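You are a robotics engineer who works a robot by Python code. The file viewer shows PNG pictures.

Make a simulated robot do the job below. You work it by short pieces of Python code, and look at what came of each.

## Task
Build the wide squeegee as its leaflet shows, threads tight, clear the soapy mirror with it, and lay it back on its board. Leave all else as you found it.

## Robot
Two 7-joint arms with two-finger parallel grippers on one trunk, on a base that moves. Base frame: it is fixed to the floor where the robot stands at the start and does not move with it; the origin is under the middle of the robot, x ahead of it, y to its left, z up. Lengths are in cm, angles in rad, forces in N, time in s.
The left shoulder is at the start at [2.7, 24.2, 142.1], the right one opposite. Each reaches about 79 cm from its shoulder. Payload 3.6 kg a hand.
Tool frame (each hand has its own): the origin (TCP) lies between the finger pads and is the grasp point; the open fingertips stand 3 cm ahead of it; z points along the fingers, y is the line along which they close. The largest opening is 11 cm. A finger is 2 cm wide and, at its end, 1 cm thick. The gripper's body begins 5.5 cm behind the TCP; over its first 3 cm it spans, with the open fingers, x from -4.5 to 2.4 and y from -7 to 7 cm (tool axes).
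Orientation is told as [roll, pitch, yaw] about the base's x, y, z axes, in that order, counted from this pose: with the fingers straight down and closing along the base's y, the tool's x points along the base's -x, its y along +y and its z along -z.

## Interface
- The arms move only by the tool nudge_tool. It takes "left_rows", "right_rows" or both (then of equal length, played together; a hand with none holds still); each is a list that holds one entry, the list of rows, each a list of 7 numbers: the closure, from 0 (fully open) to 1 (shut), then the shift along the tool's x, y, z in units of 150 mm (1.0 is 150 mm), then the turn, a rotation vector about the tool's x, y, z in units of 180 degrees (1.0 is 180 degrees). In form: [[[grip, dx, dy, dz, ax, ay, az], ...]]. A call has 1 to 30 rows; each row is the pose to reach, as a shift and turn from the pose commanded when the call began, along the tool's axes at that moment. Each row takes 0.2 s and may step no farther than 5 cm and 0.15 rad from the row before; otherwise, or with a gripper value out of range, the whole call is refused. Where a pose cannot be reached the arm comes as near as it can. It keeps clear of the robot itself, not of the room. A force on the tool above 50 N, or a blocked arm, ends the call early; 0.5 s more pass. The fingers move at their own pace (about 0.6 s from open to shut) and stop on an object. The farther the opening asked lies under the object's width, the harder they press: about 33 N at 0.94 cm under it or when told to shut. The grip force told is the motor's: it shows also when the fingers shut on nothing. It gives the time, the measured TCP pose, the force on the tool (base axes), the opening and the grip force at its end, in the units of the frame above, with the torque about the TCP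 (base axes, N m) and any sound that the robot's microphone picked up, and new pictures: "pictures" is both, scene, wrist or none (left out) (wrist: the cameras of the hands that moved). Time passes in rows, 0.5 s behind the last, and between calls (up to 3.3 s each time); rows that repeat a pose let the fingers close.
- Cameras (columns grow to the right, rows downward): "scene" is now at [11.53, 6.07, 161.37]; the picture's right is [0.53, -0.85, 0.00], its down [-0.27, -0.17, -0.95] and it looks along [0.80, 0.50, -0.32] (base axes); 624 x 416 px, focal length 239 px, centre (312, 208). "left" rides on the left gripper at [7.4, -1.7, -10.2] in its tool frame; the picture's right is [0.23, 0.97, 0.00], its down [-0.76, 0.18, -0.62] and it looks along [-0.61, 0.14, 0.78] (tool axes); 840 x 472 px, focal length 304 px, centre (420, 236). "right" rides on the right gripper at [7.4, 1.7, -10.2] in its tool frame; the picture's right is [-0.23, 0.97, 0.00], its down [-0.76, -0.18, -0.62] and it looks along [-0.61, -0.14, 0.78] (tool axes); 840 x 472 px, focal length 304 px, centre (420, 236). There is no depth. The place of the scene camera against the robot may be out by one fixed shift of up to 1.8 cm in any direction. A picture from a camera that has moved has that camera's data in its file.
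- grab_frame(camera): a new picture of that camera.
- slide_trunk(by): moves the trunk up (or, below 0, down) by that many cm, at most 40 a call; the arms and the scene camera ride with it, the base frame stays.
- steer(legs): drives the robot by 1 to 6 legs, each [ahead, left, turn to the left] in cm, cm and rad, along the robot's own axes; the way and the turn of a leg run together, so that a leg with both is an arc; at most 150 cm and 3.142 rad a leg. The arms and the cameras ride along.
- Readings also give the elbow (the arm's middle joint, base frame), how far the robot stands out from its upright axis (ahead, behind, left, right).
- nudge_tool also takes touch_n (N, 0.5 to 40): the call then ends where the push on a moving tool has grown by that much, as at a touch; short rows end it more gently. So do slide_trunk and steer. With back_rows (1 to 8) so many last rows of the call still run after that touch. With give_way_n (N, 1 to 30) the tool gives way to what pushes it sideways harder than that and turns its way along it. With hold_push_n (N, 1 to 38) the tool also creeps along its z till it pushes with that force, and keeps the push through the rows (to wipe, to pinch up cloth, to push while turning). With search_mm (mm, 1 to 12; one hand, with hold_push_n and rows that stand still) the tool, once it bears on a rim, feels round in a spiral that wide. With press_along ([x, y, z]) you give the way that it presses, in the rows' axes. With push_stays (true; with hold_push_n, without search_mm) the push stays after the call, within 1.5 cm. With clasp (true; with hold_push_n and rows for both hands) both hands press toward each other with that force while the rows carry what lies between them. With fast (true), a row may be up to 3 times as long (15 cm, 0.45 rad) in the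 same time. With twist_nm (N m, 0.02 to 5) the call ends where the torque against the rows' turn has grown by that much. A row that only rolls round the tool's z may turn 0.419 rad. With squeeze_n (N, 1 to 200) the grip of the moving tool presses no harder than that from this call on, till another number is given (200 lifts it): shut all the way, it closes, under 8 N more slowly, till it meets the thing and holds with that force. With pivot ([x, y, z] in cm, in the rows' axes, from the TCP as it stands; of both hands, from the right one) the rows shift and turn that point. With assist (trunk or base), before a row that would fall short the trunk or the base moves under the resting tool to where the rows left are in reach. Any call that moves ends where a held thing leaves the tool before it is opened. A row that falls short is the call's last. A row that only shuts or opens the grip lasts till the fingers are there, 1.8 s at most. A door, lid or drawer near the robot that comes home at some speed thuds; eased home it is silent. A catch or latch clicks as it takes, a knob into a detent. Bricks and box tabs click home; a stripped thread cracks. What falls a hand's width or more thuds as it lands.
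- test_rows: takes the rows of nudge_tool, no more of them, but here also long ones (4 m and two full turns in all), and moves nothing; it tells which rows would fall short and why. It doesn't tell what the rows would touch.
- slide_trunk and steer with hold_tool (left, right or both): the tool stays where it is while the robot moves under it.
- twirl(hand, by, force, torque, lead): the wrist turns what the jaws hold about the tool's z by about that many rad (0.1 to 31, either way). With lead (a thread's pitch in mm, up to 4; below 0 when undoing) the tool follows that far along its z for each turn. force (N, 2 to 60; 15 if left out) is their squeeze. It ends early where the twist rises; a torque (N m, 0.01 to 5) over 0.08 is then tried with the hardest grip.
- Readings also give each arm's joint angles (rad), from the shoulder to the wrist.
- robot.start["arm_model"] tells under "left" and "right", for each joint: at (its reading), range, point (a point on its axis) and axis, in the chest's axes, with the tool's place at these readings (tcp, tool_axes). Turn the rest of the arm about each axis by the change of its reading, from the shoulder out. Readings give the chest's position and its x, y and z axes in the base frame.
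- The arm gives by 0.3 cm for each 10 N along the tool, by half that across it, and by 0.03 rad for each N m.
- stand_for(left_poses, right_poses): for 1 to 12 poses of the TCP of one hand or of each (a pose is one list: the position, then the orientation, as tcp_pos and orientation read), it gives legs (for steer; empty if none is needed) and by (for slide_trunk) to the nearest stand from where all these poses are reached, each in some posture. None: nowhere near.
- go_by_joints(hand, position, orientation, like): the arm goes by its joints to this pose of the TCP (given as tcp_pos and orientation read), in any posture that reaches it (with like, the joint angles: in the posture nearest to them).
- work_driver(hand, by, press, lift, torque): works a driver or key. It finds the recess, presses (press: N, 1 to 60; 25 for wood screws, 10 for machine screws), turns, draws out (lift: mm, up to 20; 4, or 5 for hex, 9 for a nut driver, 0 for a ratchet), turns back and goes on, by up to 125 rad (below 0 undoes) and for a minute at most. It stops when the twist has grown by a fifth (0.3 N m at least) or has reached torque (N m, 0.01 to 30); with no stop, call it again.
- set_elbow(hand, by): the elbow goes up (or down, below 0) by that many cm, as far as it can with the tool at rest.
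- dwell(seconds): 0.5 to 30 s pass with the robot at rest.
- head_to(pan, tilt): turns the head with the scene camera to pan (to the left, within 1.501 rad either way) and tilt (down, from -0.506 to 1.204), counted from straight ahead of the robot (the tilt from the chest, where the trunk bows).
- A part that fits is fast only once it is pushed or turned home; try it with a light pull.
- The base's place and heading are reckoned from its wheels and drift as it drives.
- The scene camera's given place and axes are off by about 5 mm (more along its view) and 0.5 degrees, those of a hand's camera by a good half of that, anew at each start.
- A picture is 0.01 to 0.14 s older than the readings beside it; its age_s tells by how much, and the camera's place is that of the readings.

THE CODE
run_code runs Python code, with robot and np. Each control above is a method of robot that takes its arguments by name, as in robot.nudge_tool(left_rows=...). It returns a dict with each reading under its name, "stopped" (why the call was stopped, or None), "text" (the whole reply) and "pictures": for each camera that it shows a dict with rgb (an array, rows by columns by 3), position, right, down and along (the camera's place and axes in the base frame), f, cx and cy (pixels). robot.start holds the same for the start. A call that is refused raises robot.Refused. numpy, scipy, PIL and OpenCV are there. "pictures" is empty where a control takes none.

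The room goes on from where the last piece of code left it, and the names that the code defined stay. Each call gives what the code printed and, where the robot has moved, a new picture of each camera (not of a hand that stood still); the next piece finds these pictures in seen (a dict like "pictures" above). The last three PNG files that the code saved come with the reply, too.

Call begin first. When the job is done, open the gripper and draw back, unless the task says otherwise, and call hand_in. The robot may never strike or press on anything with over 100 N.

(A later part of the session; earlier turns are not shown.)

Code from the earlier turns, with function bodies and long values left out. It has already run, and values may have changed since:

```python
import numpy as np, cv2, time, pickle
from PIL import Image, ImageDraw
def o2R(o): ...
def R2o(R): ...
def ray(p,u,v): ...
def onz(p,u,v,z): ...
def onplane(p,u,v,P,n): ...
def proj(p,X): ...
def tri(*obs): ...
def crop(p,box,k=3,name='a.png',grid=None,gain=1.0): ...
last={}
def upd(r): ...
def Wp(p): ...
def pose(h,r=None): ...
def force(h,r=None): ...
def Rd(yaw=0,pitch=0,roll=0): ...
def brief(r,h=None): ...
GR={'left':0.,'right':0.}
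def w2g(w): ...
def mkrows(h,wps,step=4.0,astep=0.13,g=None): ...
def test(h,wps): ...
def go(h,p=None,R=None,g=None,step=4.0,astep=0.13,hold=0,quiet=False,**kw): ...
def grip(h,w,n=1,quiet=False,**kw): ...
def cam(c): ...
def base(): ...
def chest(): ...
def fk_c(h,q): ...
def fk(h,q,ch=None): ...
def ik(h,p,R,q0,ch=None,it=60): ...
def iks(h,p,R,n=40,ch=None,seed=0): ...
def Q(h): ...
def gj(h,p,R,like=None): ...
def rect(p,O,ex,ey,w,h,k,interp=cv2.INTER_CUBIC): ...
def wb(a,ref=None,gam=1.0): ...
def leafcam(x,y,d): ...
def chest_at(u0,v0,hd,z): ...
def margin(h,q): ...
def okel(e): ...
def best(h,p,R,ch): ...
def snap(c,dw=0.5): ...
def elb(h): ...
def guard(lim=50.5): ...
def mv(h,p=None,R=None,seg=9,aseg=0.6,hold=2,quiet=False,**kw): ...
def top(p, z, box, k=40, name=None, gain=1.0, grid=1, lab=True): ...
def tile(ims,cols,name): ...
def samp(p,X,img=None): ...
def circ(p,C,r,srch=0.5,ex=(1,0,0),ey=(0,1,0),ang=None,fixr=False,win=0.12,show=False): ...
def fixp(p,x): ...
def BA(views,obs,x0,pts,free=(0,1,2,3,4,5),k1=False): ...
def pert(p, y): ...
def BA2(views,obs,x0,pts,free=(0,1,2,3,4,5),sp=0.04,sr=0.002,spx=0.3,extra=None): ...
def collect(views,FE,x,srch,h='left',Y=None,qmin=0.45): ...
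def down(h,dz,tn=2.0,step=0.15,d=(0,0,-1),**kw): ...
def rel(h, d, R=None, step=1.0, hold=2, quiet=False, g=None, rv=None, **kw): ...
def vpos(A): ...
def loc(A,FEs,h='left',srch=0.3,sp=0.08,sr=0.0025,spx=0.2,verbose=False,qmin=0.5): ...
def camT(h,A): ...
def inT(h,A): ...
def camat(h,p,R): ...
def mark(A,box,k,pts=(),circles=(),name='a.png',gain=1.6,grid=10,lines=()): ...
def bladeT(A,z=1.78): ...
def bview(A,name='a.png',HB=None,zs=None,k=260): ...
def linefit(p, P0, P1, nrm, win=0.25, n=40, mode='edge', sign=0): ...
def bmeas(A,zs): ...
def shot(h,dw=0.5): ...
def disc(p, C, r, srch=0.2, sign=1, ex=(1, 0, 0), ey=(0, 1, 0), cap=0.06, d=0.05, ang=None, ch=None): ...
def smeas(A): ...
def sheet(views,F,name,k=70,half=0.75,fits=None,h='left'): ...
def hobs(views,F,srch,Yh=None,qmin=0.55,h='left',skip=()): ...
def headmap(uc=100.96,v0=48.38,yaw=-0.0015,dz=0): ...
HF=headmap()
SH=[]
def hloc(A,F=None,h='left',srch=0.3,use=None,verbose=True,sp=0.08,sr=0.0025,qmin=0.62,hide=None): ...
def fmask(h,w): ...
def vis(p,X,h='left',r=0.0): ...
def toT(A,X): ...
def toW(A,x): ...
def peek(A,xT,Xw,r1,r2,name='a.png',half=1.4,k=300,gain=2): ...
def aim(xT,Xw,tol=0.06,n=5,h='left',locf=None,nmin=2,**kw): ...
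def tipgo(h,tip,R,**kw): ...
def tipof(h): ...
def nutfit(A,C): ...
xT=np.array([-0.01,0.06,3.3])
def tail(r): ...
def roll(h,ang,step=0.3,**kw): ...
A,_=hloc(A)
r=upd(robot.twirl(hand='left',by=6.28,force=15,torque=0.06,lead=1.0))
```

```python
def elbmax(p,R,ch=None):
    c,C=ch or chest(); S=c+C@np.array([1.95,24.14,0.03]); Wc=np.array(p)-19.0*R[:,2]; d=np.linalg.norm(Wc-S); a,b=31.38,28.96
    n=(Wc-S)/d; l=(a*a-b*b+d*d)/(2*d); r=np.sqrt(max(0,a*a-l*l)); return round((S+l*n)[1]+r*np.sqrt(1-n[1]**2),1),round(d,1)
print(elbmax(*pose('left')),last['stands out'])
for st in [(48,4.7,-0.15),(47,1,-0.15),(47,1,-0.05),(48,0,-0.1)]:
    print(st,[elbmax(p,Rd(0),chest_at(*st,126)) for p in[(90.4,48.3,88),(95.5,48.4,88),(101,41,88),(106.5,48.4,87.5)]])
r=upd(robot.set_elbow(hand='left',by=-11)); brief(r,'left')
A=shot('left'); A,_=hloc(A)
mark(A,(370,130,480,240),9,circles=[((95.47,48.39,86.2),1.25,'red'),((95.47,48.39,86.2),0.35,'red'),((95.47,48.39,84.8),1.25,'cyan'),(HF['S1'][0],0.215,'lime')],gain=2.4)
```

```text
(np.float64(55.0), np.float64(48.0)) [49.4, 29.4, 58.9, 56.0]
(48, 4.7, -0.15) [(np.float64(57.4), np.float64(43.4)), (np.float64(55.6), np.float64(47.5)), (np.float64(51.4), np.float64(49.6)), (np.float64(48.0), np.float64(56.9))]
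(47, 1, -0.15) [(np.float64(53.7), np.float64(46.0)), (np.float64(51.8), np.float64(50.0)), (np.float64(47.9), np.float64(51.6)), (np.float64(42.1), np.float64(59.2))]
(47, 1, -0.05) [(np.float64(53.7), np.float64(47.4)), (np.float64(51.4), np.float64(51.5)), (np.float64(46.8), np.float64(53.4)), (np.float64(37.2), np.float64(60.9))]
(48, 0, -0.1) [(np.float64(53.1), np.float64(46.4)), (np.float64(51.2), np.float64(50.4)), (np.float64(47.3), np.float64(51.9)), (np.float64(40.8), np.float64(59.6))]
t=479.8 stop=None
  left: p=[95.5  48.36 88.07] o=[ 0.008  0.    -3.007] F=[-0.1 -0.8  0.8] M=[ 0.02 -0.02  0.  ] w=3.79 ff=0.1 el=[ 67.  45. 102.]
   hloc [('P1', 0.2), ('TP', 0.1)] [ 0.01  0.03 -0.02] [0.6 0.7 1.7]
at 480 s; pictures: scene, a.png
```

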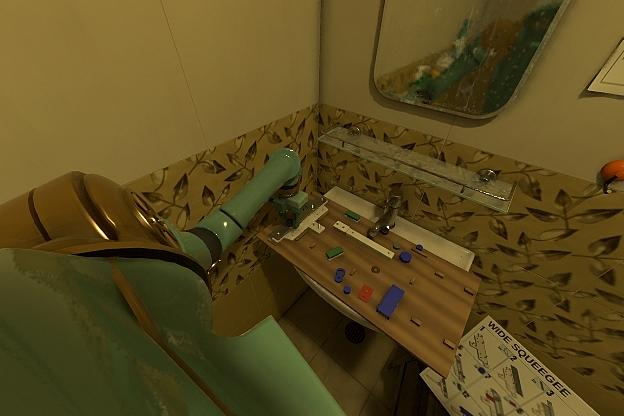

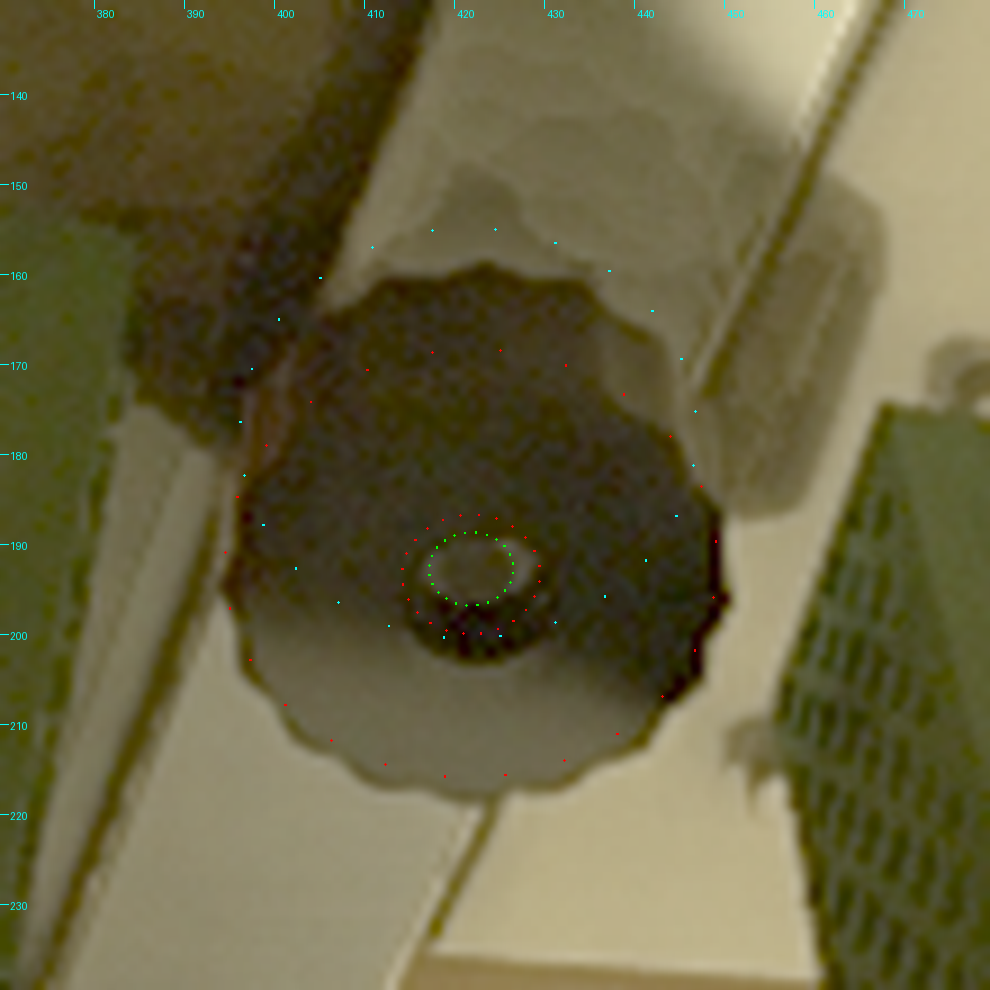

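```python
def stroke(h,ang=3.0,push=5,tw=0.15,sq=25,wopen=3.6,step=0.3):
    grip(h,wopen,quiet=True,n=1); 
    n=int(np.ceil(ang/0.4)); upd(robot.nudge_tool(**{h+'_rows':[[[GR[h],0,0,0,0,0,float(-ang*(i+1)/n/np.pi)] for i in range(n)]]}))
    guard(48); grip(h,0,squeeze_n=sq,quiet=True)
    return roll(h,ang,step=step,hold_push_n=push,twist_nm=tw)
def nutview(A,S,ztop,name=None):
    S=np.array(S); u,v=proj(A,(S[0],S[1],ztop)); u,v=int(u),int(v)
    return mark(A,(u-40,v-45,u+40,v+35),6,circles=[((S[0],S[1],ztop),1.25,'red'),((S[0],S[1],ztop),0.35,'red'),(S,0.215,'lime')],gain=2.4,name=name)
ims=[]
for i in range(4):
    r=stroke('left'); A=shot('left'); A,_=hloc(A); print(A['tp']); ims.append(nutview(A,HF['S1'][0],86.2))
    if r['stopped']: break
tile(ims,2,'a.png')
```

```text
t=486.2 stop=None
  left: p=[95.59 48.23 88.04] o=[-0.002 -0.002 -2.999] F=[2.7 0.3 2.8] M=[ 0.02 -0.01  0.03] w=2.39 ff=22.2 el=[ 67.  46. 103.]
left joints allow a turn about the tool's z of: [0.698, -6.283]
   hloc [('TP', 0.1)] [ 0.04  0.08 -0.05] [0.4 0.1 0.5]
[95.622 48.317 87.994]
t=492.7 stop=None
  left: p=[95.49 48.38 88.01] o=[-0.001 -0.004 -3.006] F=[0.6 1.1 2.9] M=[ 0.03 -0.01  0.04] w=2.39 ff=22.5 el=[ 67.  47. 104.]
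left joints allow a turn about the tool's z of: [0.698, -6.283]
   hloc [('TP', 0.0)] [-0.06  0.02 -0.01] [ 0.1  0.2 -0.1]
[95.428 48.39  88.001]
t=499.6 stop=None
  left: p=[95.57 48.33 87.53] o=[-0.001  0.002 -3.007] F=[ 1.  -0.8  5.1] M=[-0.01 -0.02  0.01] w=2.31 ff=22.2 el=[ 67.  48. 105.]
left joints allow a turn about the tool's z of: [0.698, -6.283]
   hloc [('q2', 0.2), ('TP', 0.1)] [ 0.02 -0.14 -0.03] [-0.2  0.1  0.2]
[95.585 48.195 87.497]
t=505.5 stop=stopped in row 2 (left hand): the torque grew by the amount asked; the commanded pose is now the measured one
  left: p=[95.61 48.55 87.53] o=[ 0.005  0.003 -0.101] F=[ 3.7  0.4 -0.2] M=[ 0.01 -0.03 -0.01] w=1.78 ff=20.6 el=[ 67.  46. 103.]
left joints allow a turn about the tool's z of: [3.665, -4.014] | stopped in row 2 (left hand): the torque grew by the amount asked; the commanded pose is now the measured one
   no head fits
[95.608 48.545 87.53 ]
at 506 s; pictures: scene, left, a.png
```

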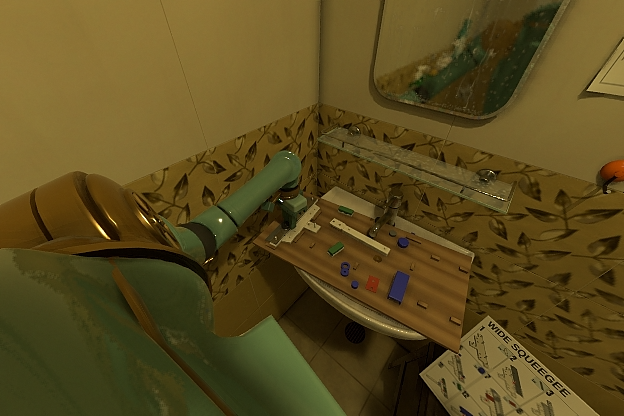

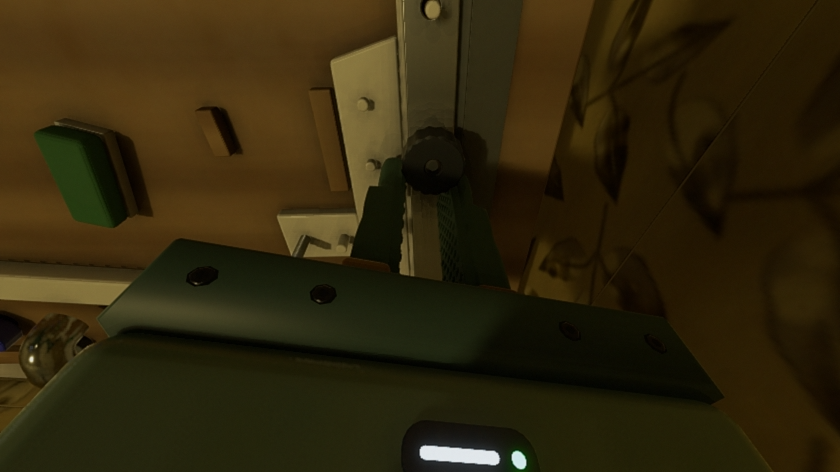

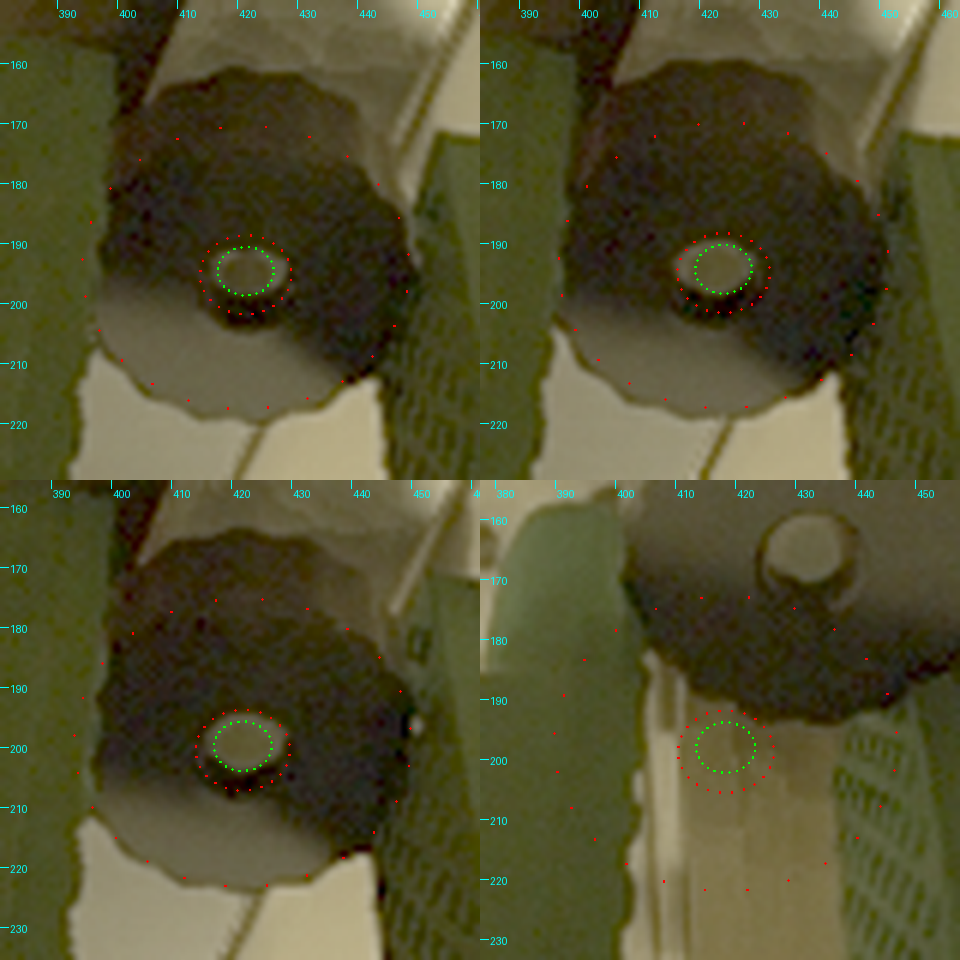

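```python
grip('left',3.6,n=2,squeeze_n=200)
rel('left',(0,0,5),step=1)
mv('left',(94,30,100),Rd(0),g=0)
A=shot('left'); N1=A
mv('left',(98,14,99),Rd(0,-0.25))
N2=shot('left')
crop(N1,(0,0,840,320),1.8,'a.png',gain=1.5); crop(N2,(0,0,840,320),1.8,'b.png',gain=1.5)
top(N1,82.9,(80,120,-6,58),24,'c.png',1.5,2)
```

```text
t=506.7 stop=None
  left: p=[95.54 48.58 87.2 ] o=[ 0.006  0.005 -0.106] F=[ 0.3 -0.6  0.6] M=[-0.    0.02 -0.01] w=3.56 ff=0.1 el=[ 67.  46. 103.]
t=508.2 stop=None
  left: p=[95.6  48.7  92.42] o=[ 0.008  0.005 -0.106] F=[0.7 0.3 0.8] M=[0.03 0.03 0.01] w=3.56 ff=0.1 el=[ 67.  48. 105.]
t=511.8 stop=None
  left: p=[93.87 29.91 99.97] o=[ 0.007  0.003 -0.008] F=[-0.3 -0.6  0.1] M=[-0.01  0.    0.03] w=10.93 ff=0.1 el=[ 74.  49. 111.]
t=514.5 stop=None
  left: p=[98.1  13.96 99.1 ] o=[ 0.008 -0.251  0.004] F=[ 0.1 -0.7  0.4] M=[ 0.04 -0.01  0.01] w=10.93 ff=0.0 el=[ 79.  36. 106.]
at 515 s; pictures: scene, left, a.png, b.png, c.png
```

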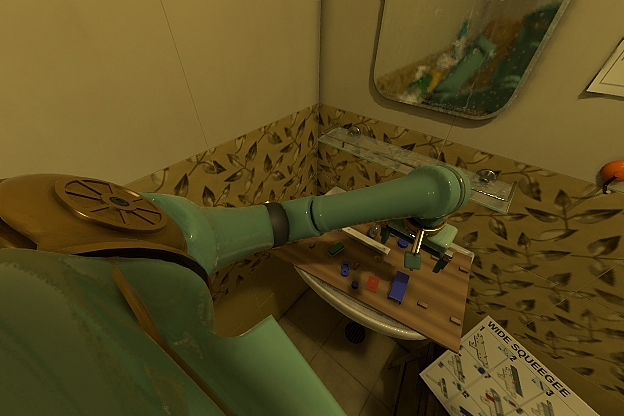

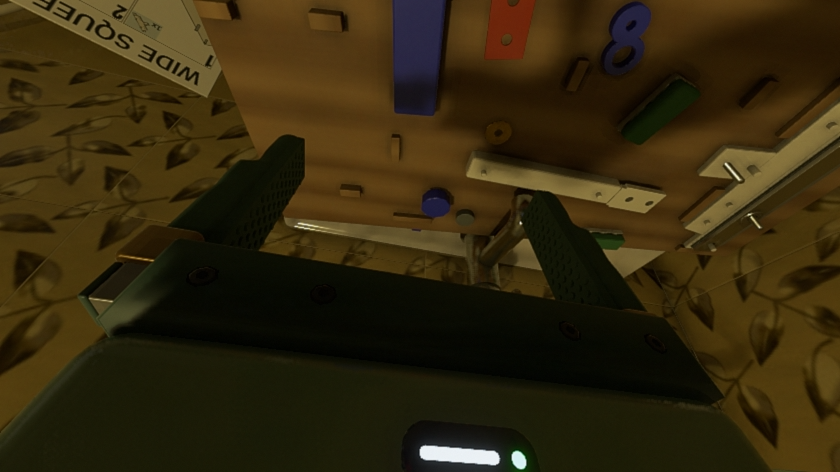

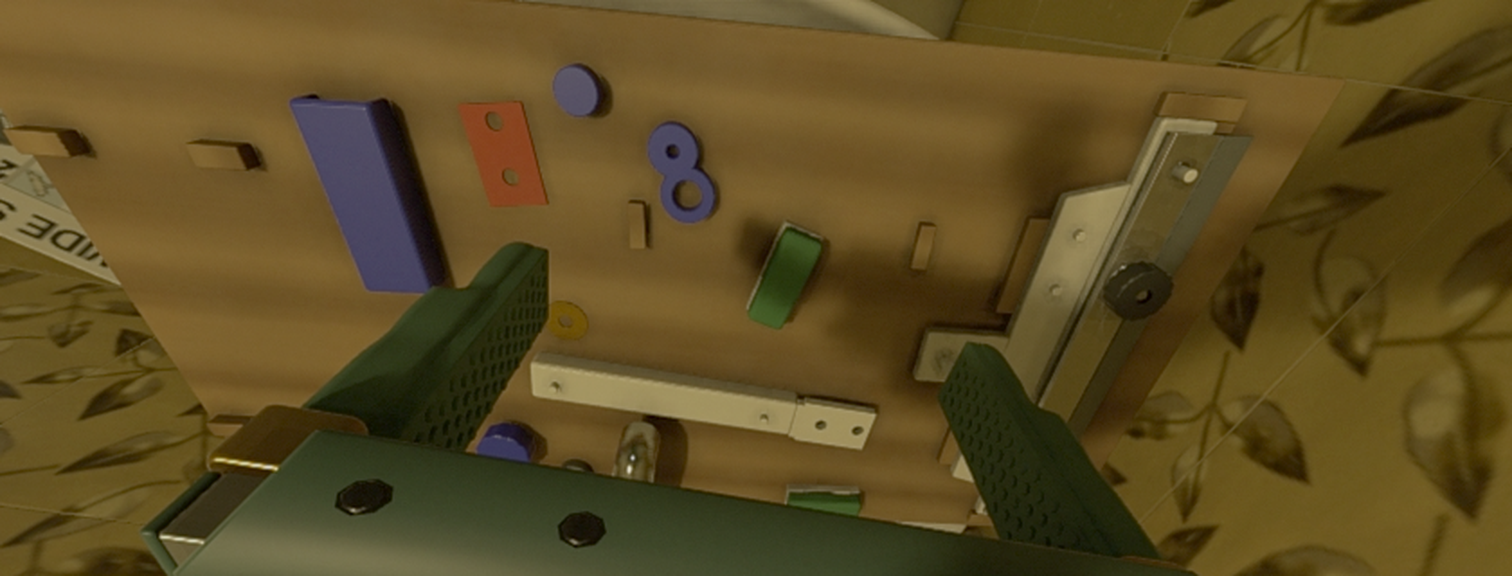

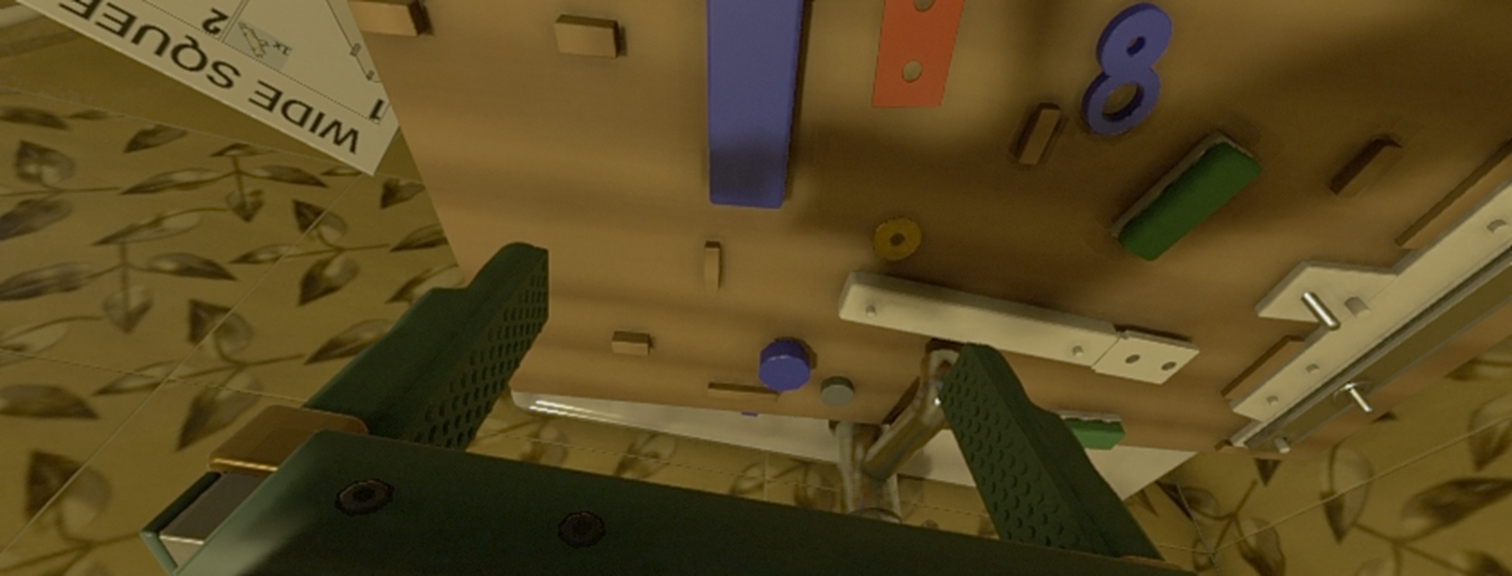

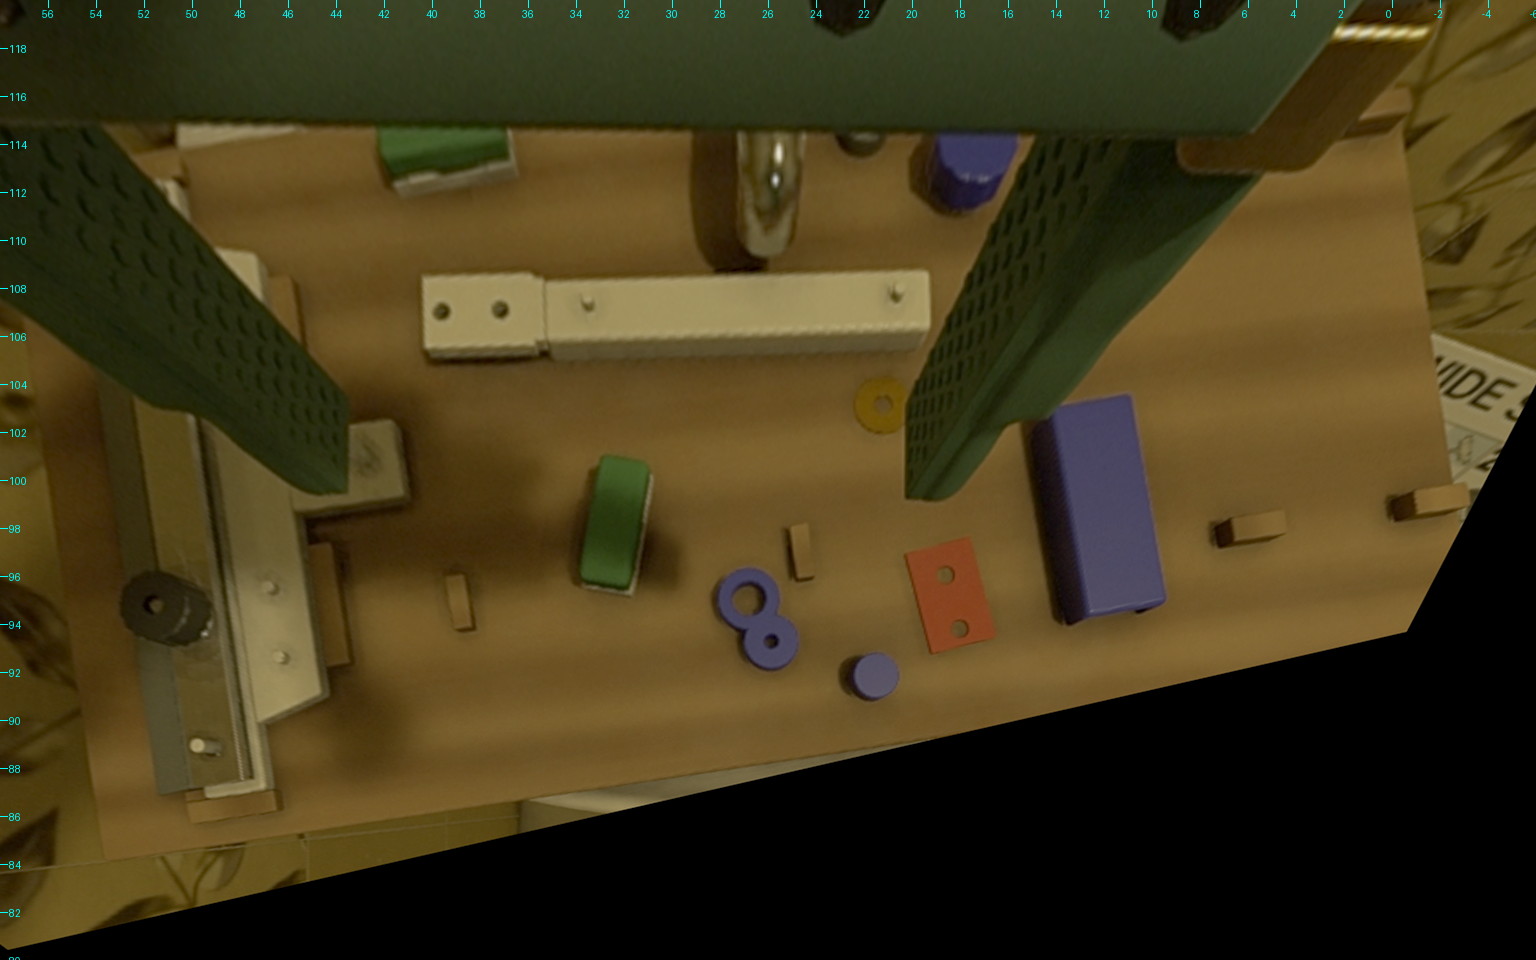

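```python
tipgo('left',(107,14,92),Rd(0.3,-0.3),quiet=True)
N3=shot('left')
mv('left',(96,34,98),Rd(0,-0.2),quiet=True,hold=0)
mv('left',(104,38,94),Rd(-0.7,-0.3),quiet=True)
N4=shot('left')
mv('right',(101,-5,99),Rd(0.8,-0.5))
N5=shot('right')
crop(N3,(250,60,750,310),3,'a.png',20,gain=1.7); crop(N4,(200,40,700,290),3,'b.png',20,gain=1.7); crop(N5,(200,40,700,290),3,'c.png',20,gain=1.5)
```

```text
elbow [ 69.  51. 110.] -> [ 69.  42. 101.] 
t=528.0 stop=None
  right: p=[100.89  -5.05  99.01] o=[-0.003 -0.5    0.8  ] F=[-0.3 -0.2 -0.7] M=[0.02 0.   0.  ] w=11.02 ff=0.0 el=[ 75. -33. 114.]
at 528 s; pictures: scene, right, left, a.png, b.png, c.png
```

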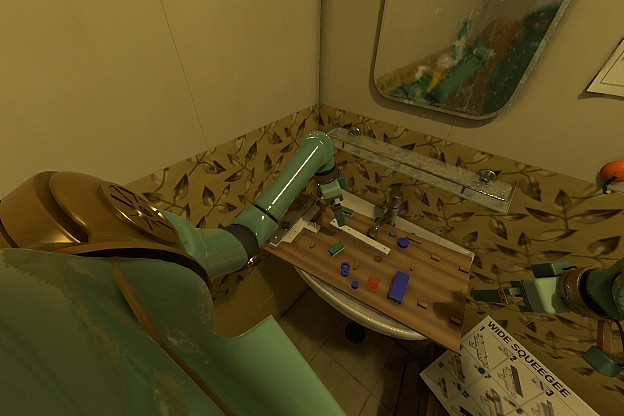

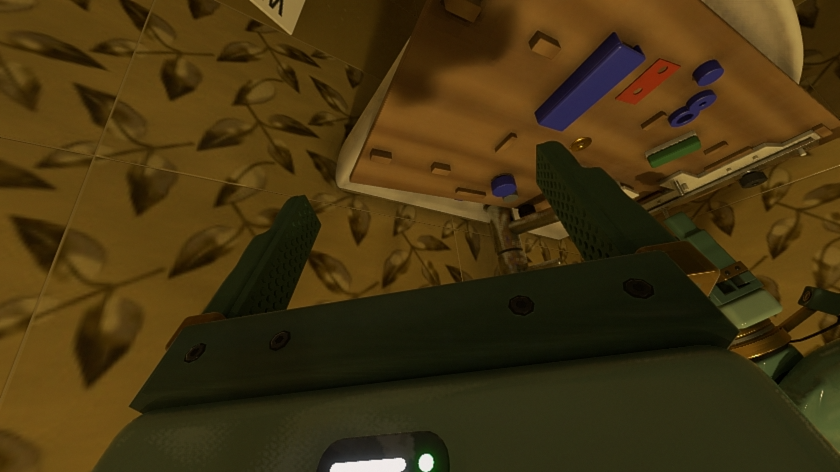

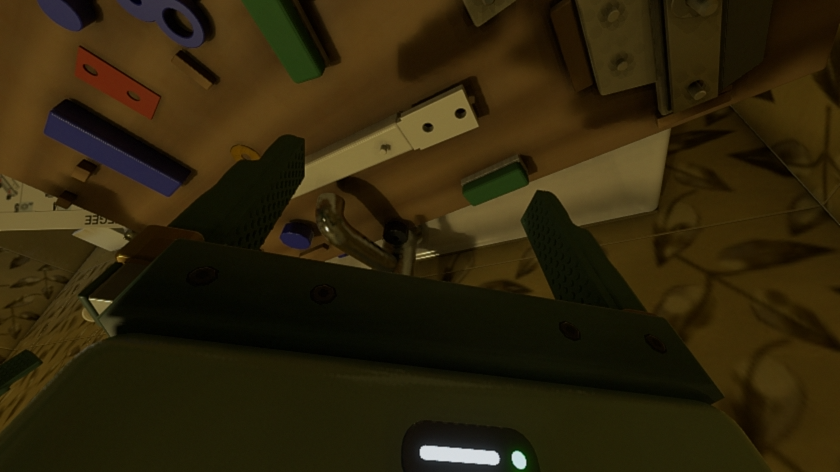

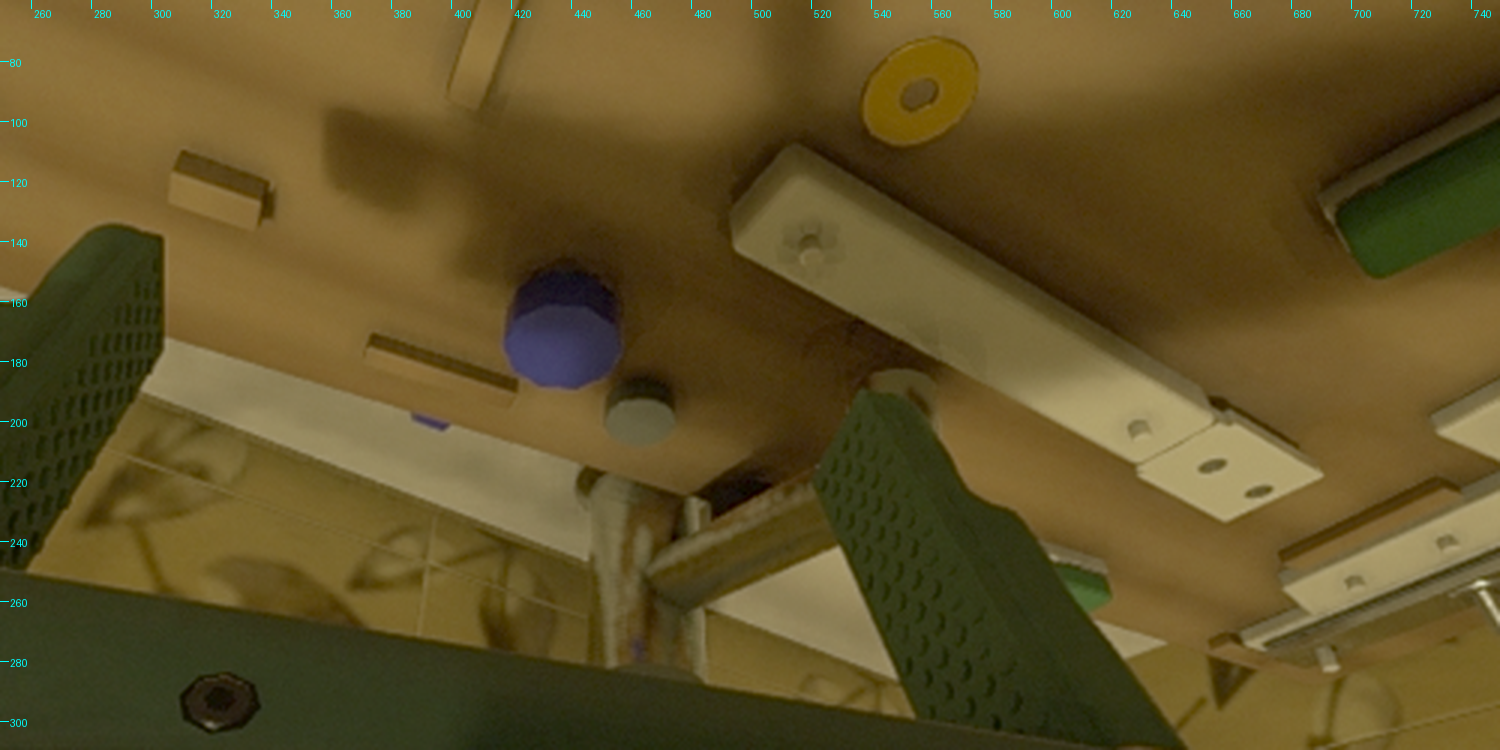

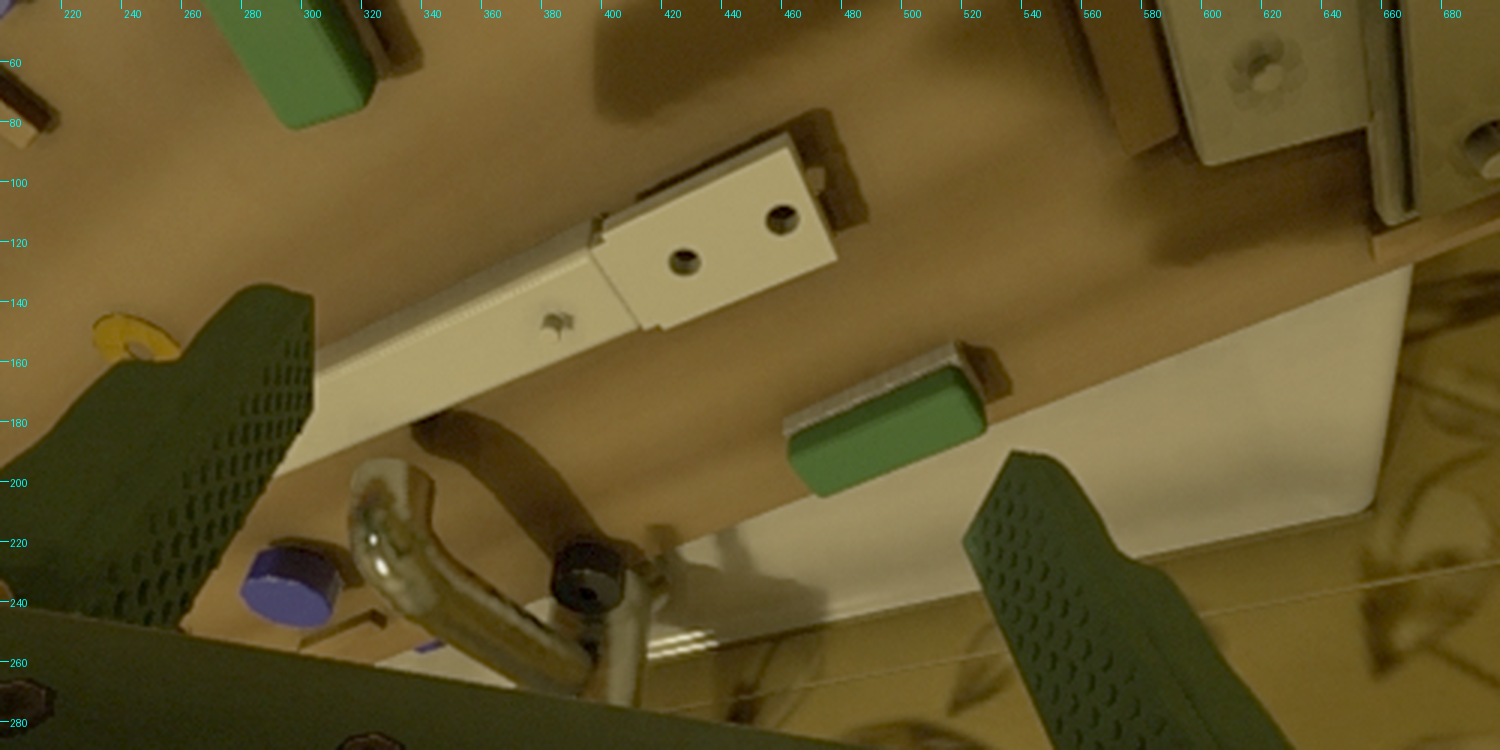

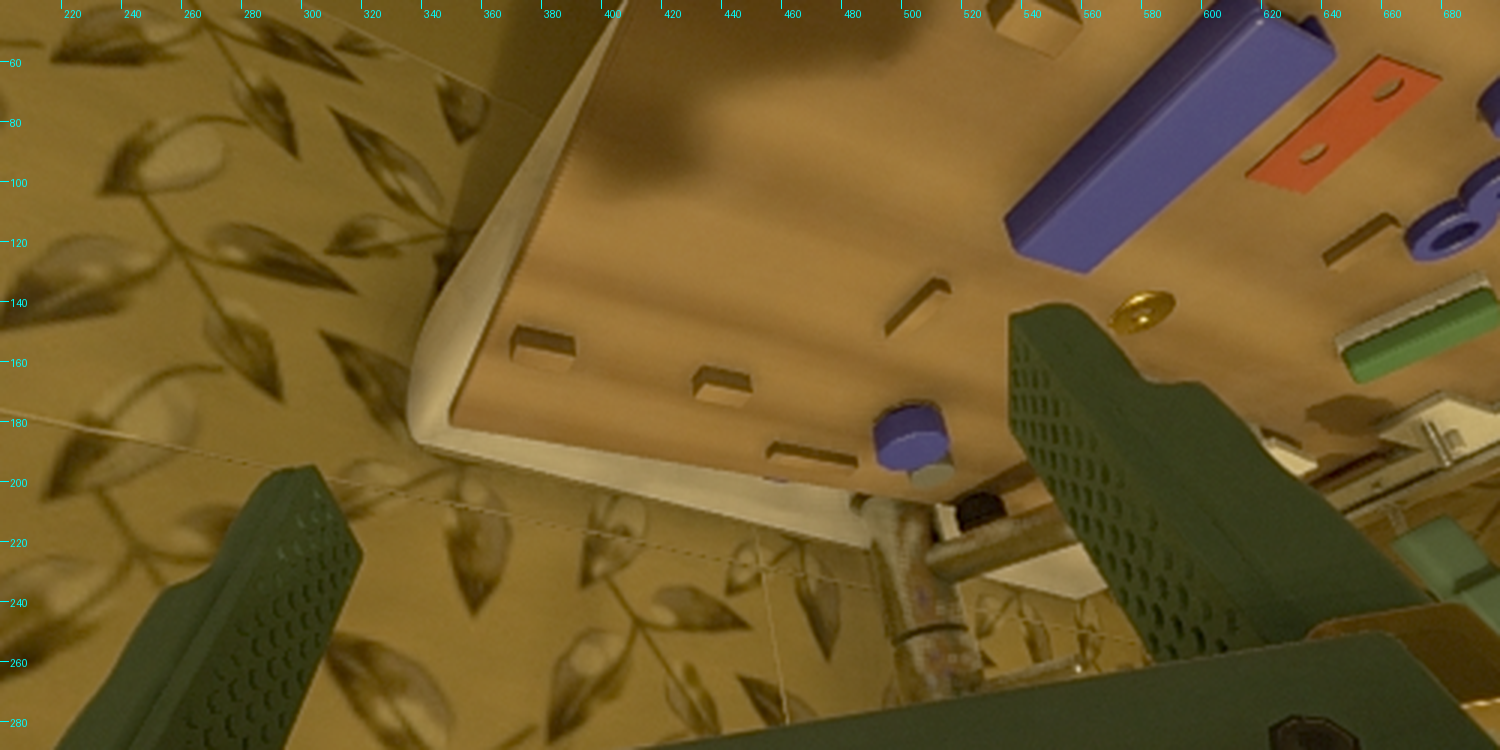

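```python
print('ledge dot',tri((SH[1],378,61),(SH[2],341,90),(SH[0],435,56)))
print('sink BR corner',tri((SH[1],357,75),(SH[2],323,103),(SH[0],417,70)))
print('board BR then',tri((SH[1],344,23),(SH[2],298,60),(SH[0],414,36)))
RR=Rd(1.2,-1.1)
test('right',[((97,-10,93),Rd(1.1,-0.9)),((97,-9,89),RR)])
mv('right',(97,-10,93),Rd(1.1,-0.9),quiet=True); mv('right',(97,-9,89),RR)
N6=shot('right')
Image.fromarray(wb(N6['rgb'][:260,100:740],gam=1.4)).rotate(180).resize((1600,650),Image.LANCZOS).save('a.png')
mv('left',(98,38,95),Rd(0,-0.3),quiet=True,hold=0)
mv('left',(95,42,90),Rd(0.9,-0.7))
N7=shot('left'); u,v=proj(N7,(94.1,49,85)); crop(N7,(int(u)-70,int(v)-50,int(u)+70,int(v)+50),10,'b.png',10,2)
```

```text
ledge dot (array([121.498,   2.949,  81.037]), [0.04, 0.24, 0.21])
sink BR corner (array([123.19 ,   0.17 ,  82.463]), [0.09, 0.15, 0.07])
board BR then (array([115.175,  -3.216,  82.877]), [0.11, 0.17, 0.08])
every row is in reach
t=530.7 stop=None
  right: p=[96.99 -8.99 88.88] o=[ 0.005 -1.1    1.198] F=[ 0.1  0.8 -0.2] M=[ 0.03 -0.04 -0.02] w=11.02 ff=0.1 el=[ 65. -36. 104.]
t=536.2 stop=None
  left: p=[95.   41.8  89.96] o=[ 0.007 -0.698  0.894] F=[ 0.3 -0.4  0.4] M=[ 0.04 -0.    0.  ] w=10.93 ff=0.0 el=[60. 35. 96.]
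at 537 s; pictures: scene, right, left, a.png, b.png
```

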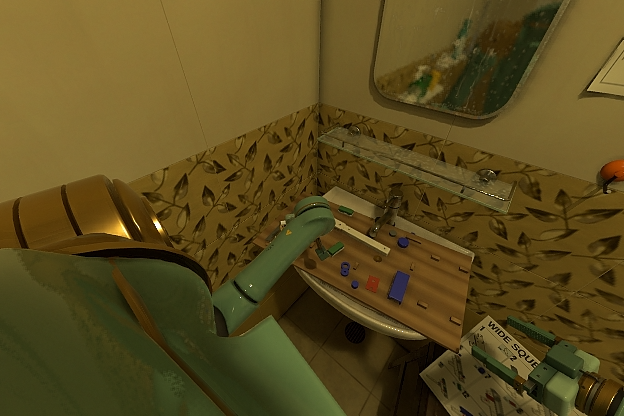

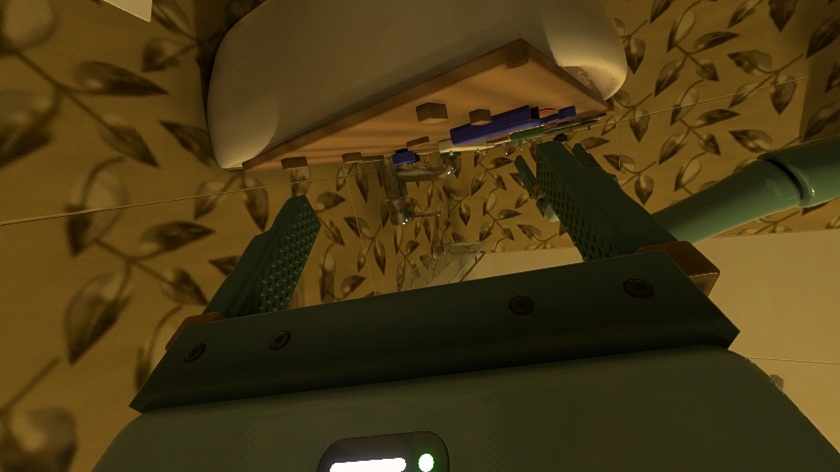

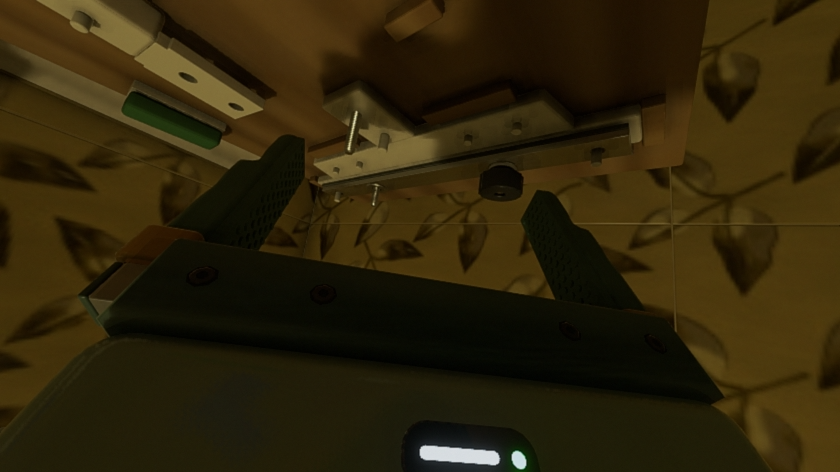

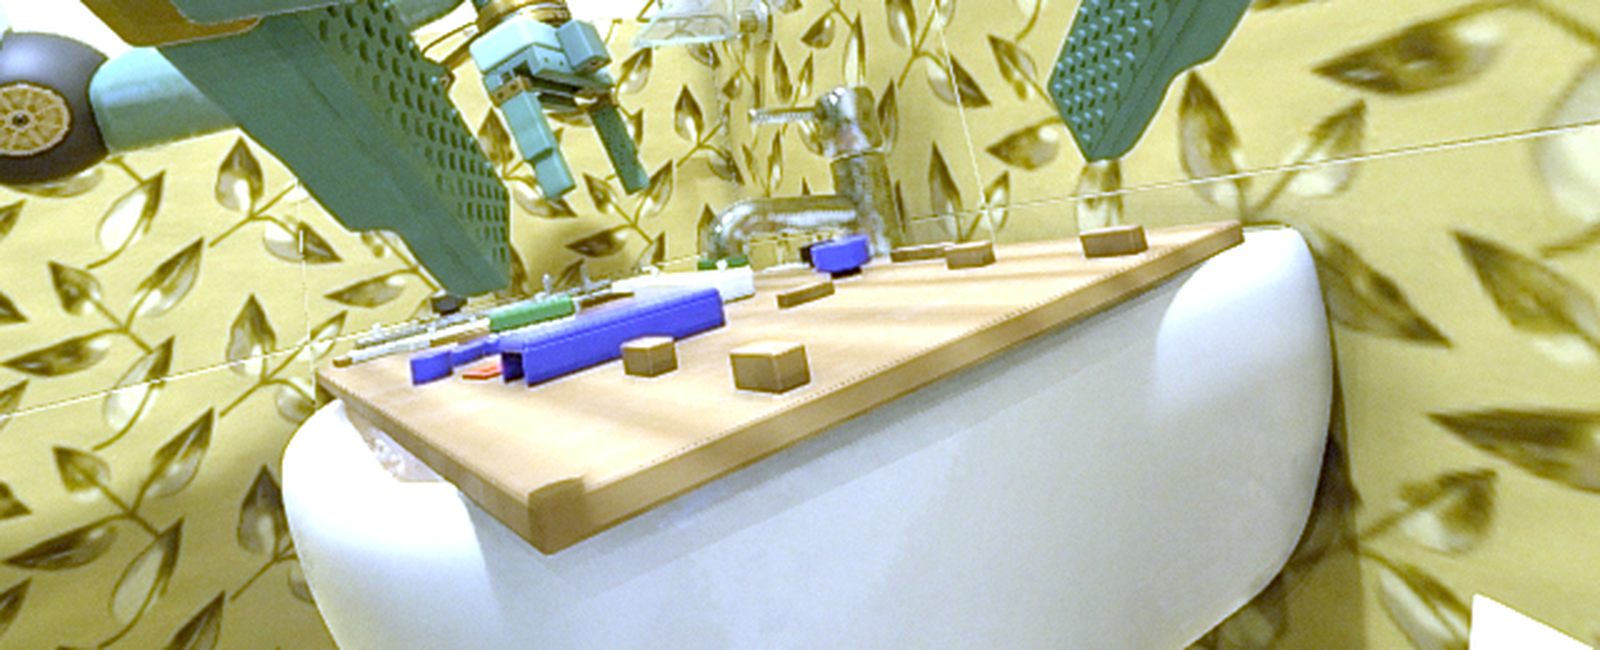

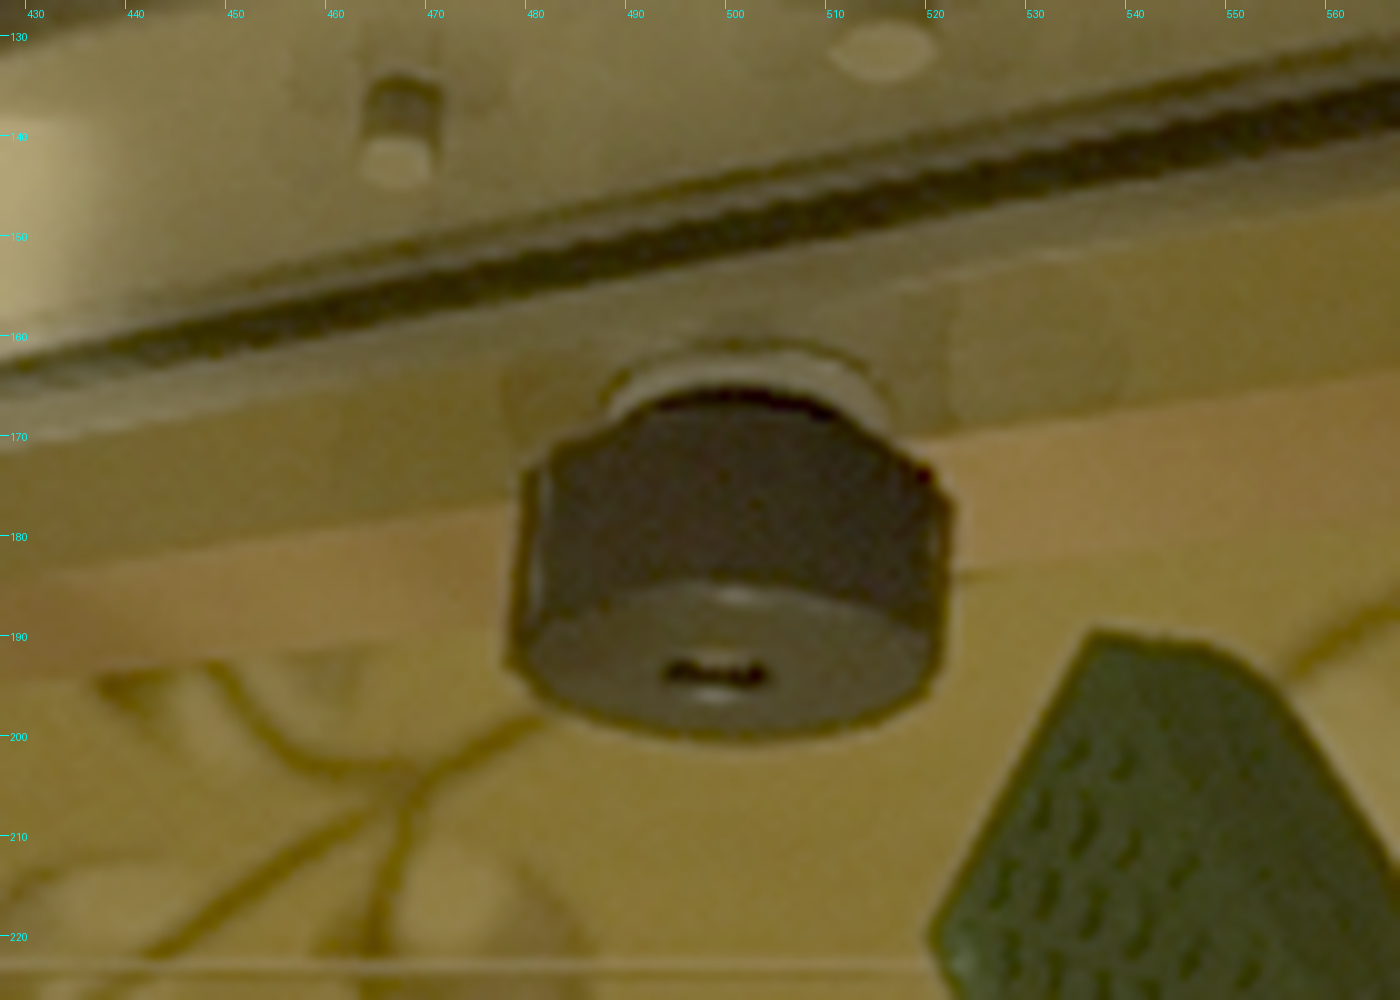

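```python
print('cap',tri((N3,393,200.5),(N4,342,255),(N5,458,199),(N2,417,229)))
print('nut2',tri((N4,395.5,237.5),(N5,526,212)))
print('board BR',onz(N5,349.5,181.5,82.9),'rear edge',onz(N3,393,197,82.9),onz(N4,424,221,82.9),onz(N4,670,128,82.9))
mv('right',(90,-14,98),Rd(0.6,-0.6),quiet=True,hold=0); mv('right',(82,-28,108),Rd(0.2,-0.4),quiet=True)
mv('left',(95,36,96),Rd(0.3,-0.3),quiet=True,hold=0)
mv('left',(94,20,108),Rd(-0.8,0),quiet=True)
print(Q('left'))
for z in (110,114,118):
    ch=chest_at(*base(),z)
    for tip,R in [((120.5,16,81.5),Rd(-np.pi,0.62)),((120,16,86),Rd(-np.pi,0.62)),((108,16,90),Rd(-np.pi,0.62))]:
        p=np.array(tip)-3*R[:,2]; q,e=ik('left',p,R,[1.0,0.5,-0.8,1.3,1.4,-1.8,-2.0],ch); print(z,tip,round(e,4),q,round(margin('left',q),2),fk('left',q,ch)[2][3].round())
```

```text
cap (array([119.944,  17.456,  81.961]), [0.14, 0.12, 0.19, 0.17])
nut2 (array([116.281,  27.772,  84.027]), [0.25, 0.25])
board BR [120.997   0.527  82.9  ] rear edge [118.606  16.974  82.9  ] [116.592  30.877  82.9  ] [113.871  50.893  82.9  ]
[ 1.223  0.798 -0.981  1.979  2.37  -2.492  1.388]
110 (120.5, 16, 81.5) 0.0001 [ 1.15   0.473 -0.851  1.479  0.996 -1.698 -1.797] 0.87 [87. 36. 94.]
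110 (120, 16, 86) 0.0 [ 1.211  0.486 -0.827  1.545  1.109 -1.843 -1.734] 0.89 [88. 36. 95.]
110 (108, 16, 90) 0.0001 [ 1.171  0.643 -0.857  2.09   1.466 -2.306 -1.194] 0.42 [86. 41. 96.]
114 (120.5, 16, 81.5) 0.0 [ 1.073  0.422 -0.851  1.346  0.884 -1.545 -1.889] 0.82 [86. 35. 96.]
114 (120, 16, 86) 0.0001 [ 1.135  0.456 -0.853  1.437  0.998 -1.686 -1.817] 0.86 [87. 35. 98.]
114 (108, 16, 90) 0.0 [ 1.047  0.628 -0.87   2.018  1.269 -2.138 -1.334] 0.5 [84. 41. 98.]
118 (120.5, 16, 81.5) 0.0002 [ 1.019  0.363 -0.865  1.177  0.788 -1.375 -1.978] 0.76 [ 84.  33. 100.]
118 (120, 16, 86) 0.0 [ 1.06   0.405 -0.856  1.3    0.888 -1.531 -1.909] 0.81 [ 85.  34. 101.]
118 (108, 16, 90) 0.0 [ 0.939  0.605 -0.886  1.926  1.1   -1.972 -1.453] 0.59 [ 82.  40. 100.]
at 551 s; pictures: scene, right, left
```

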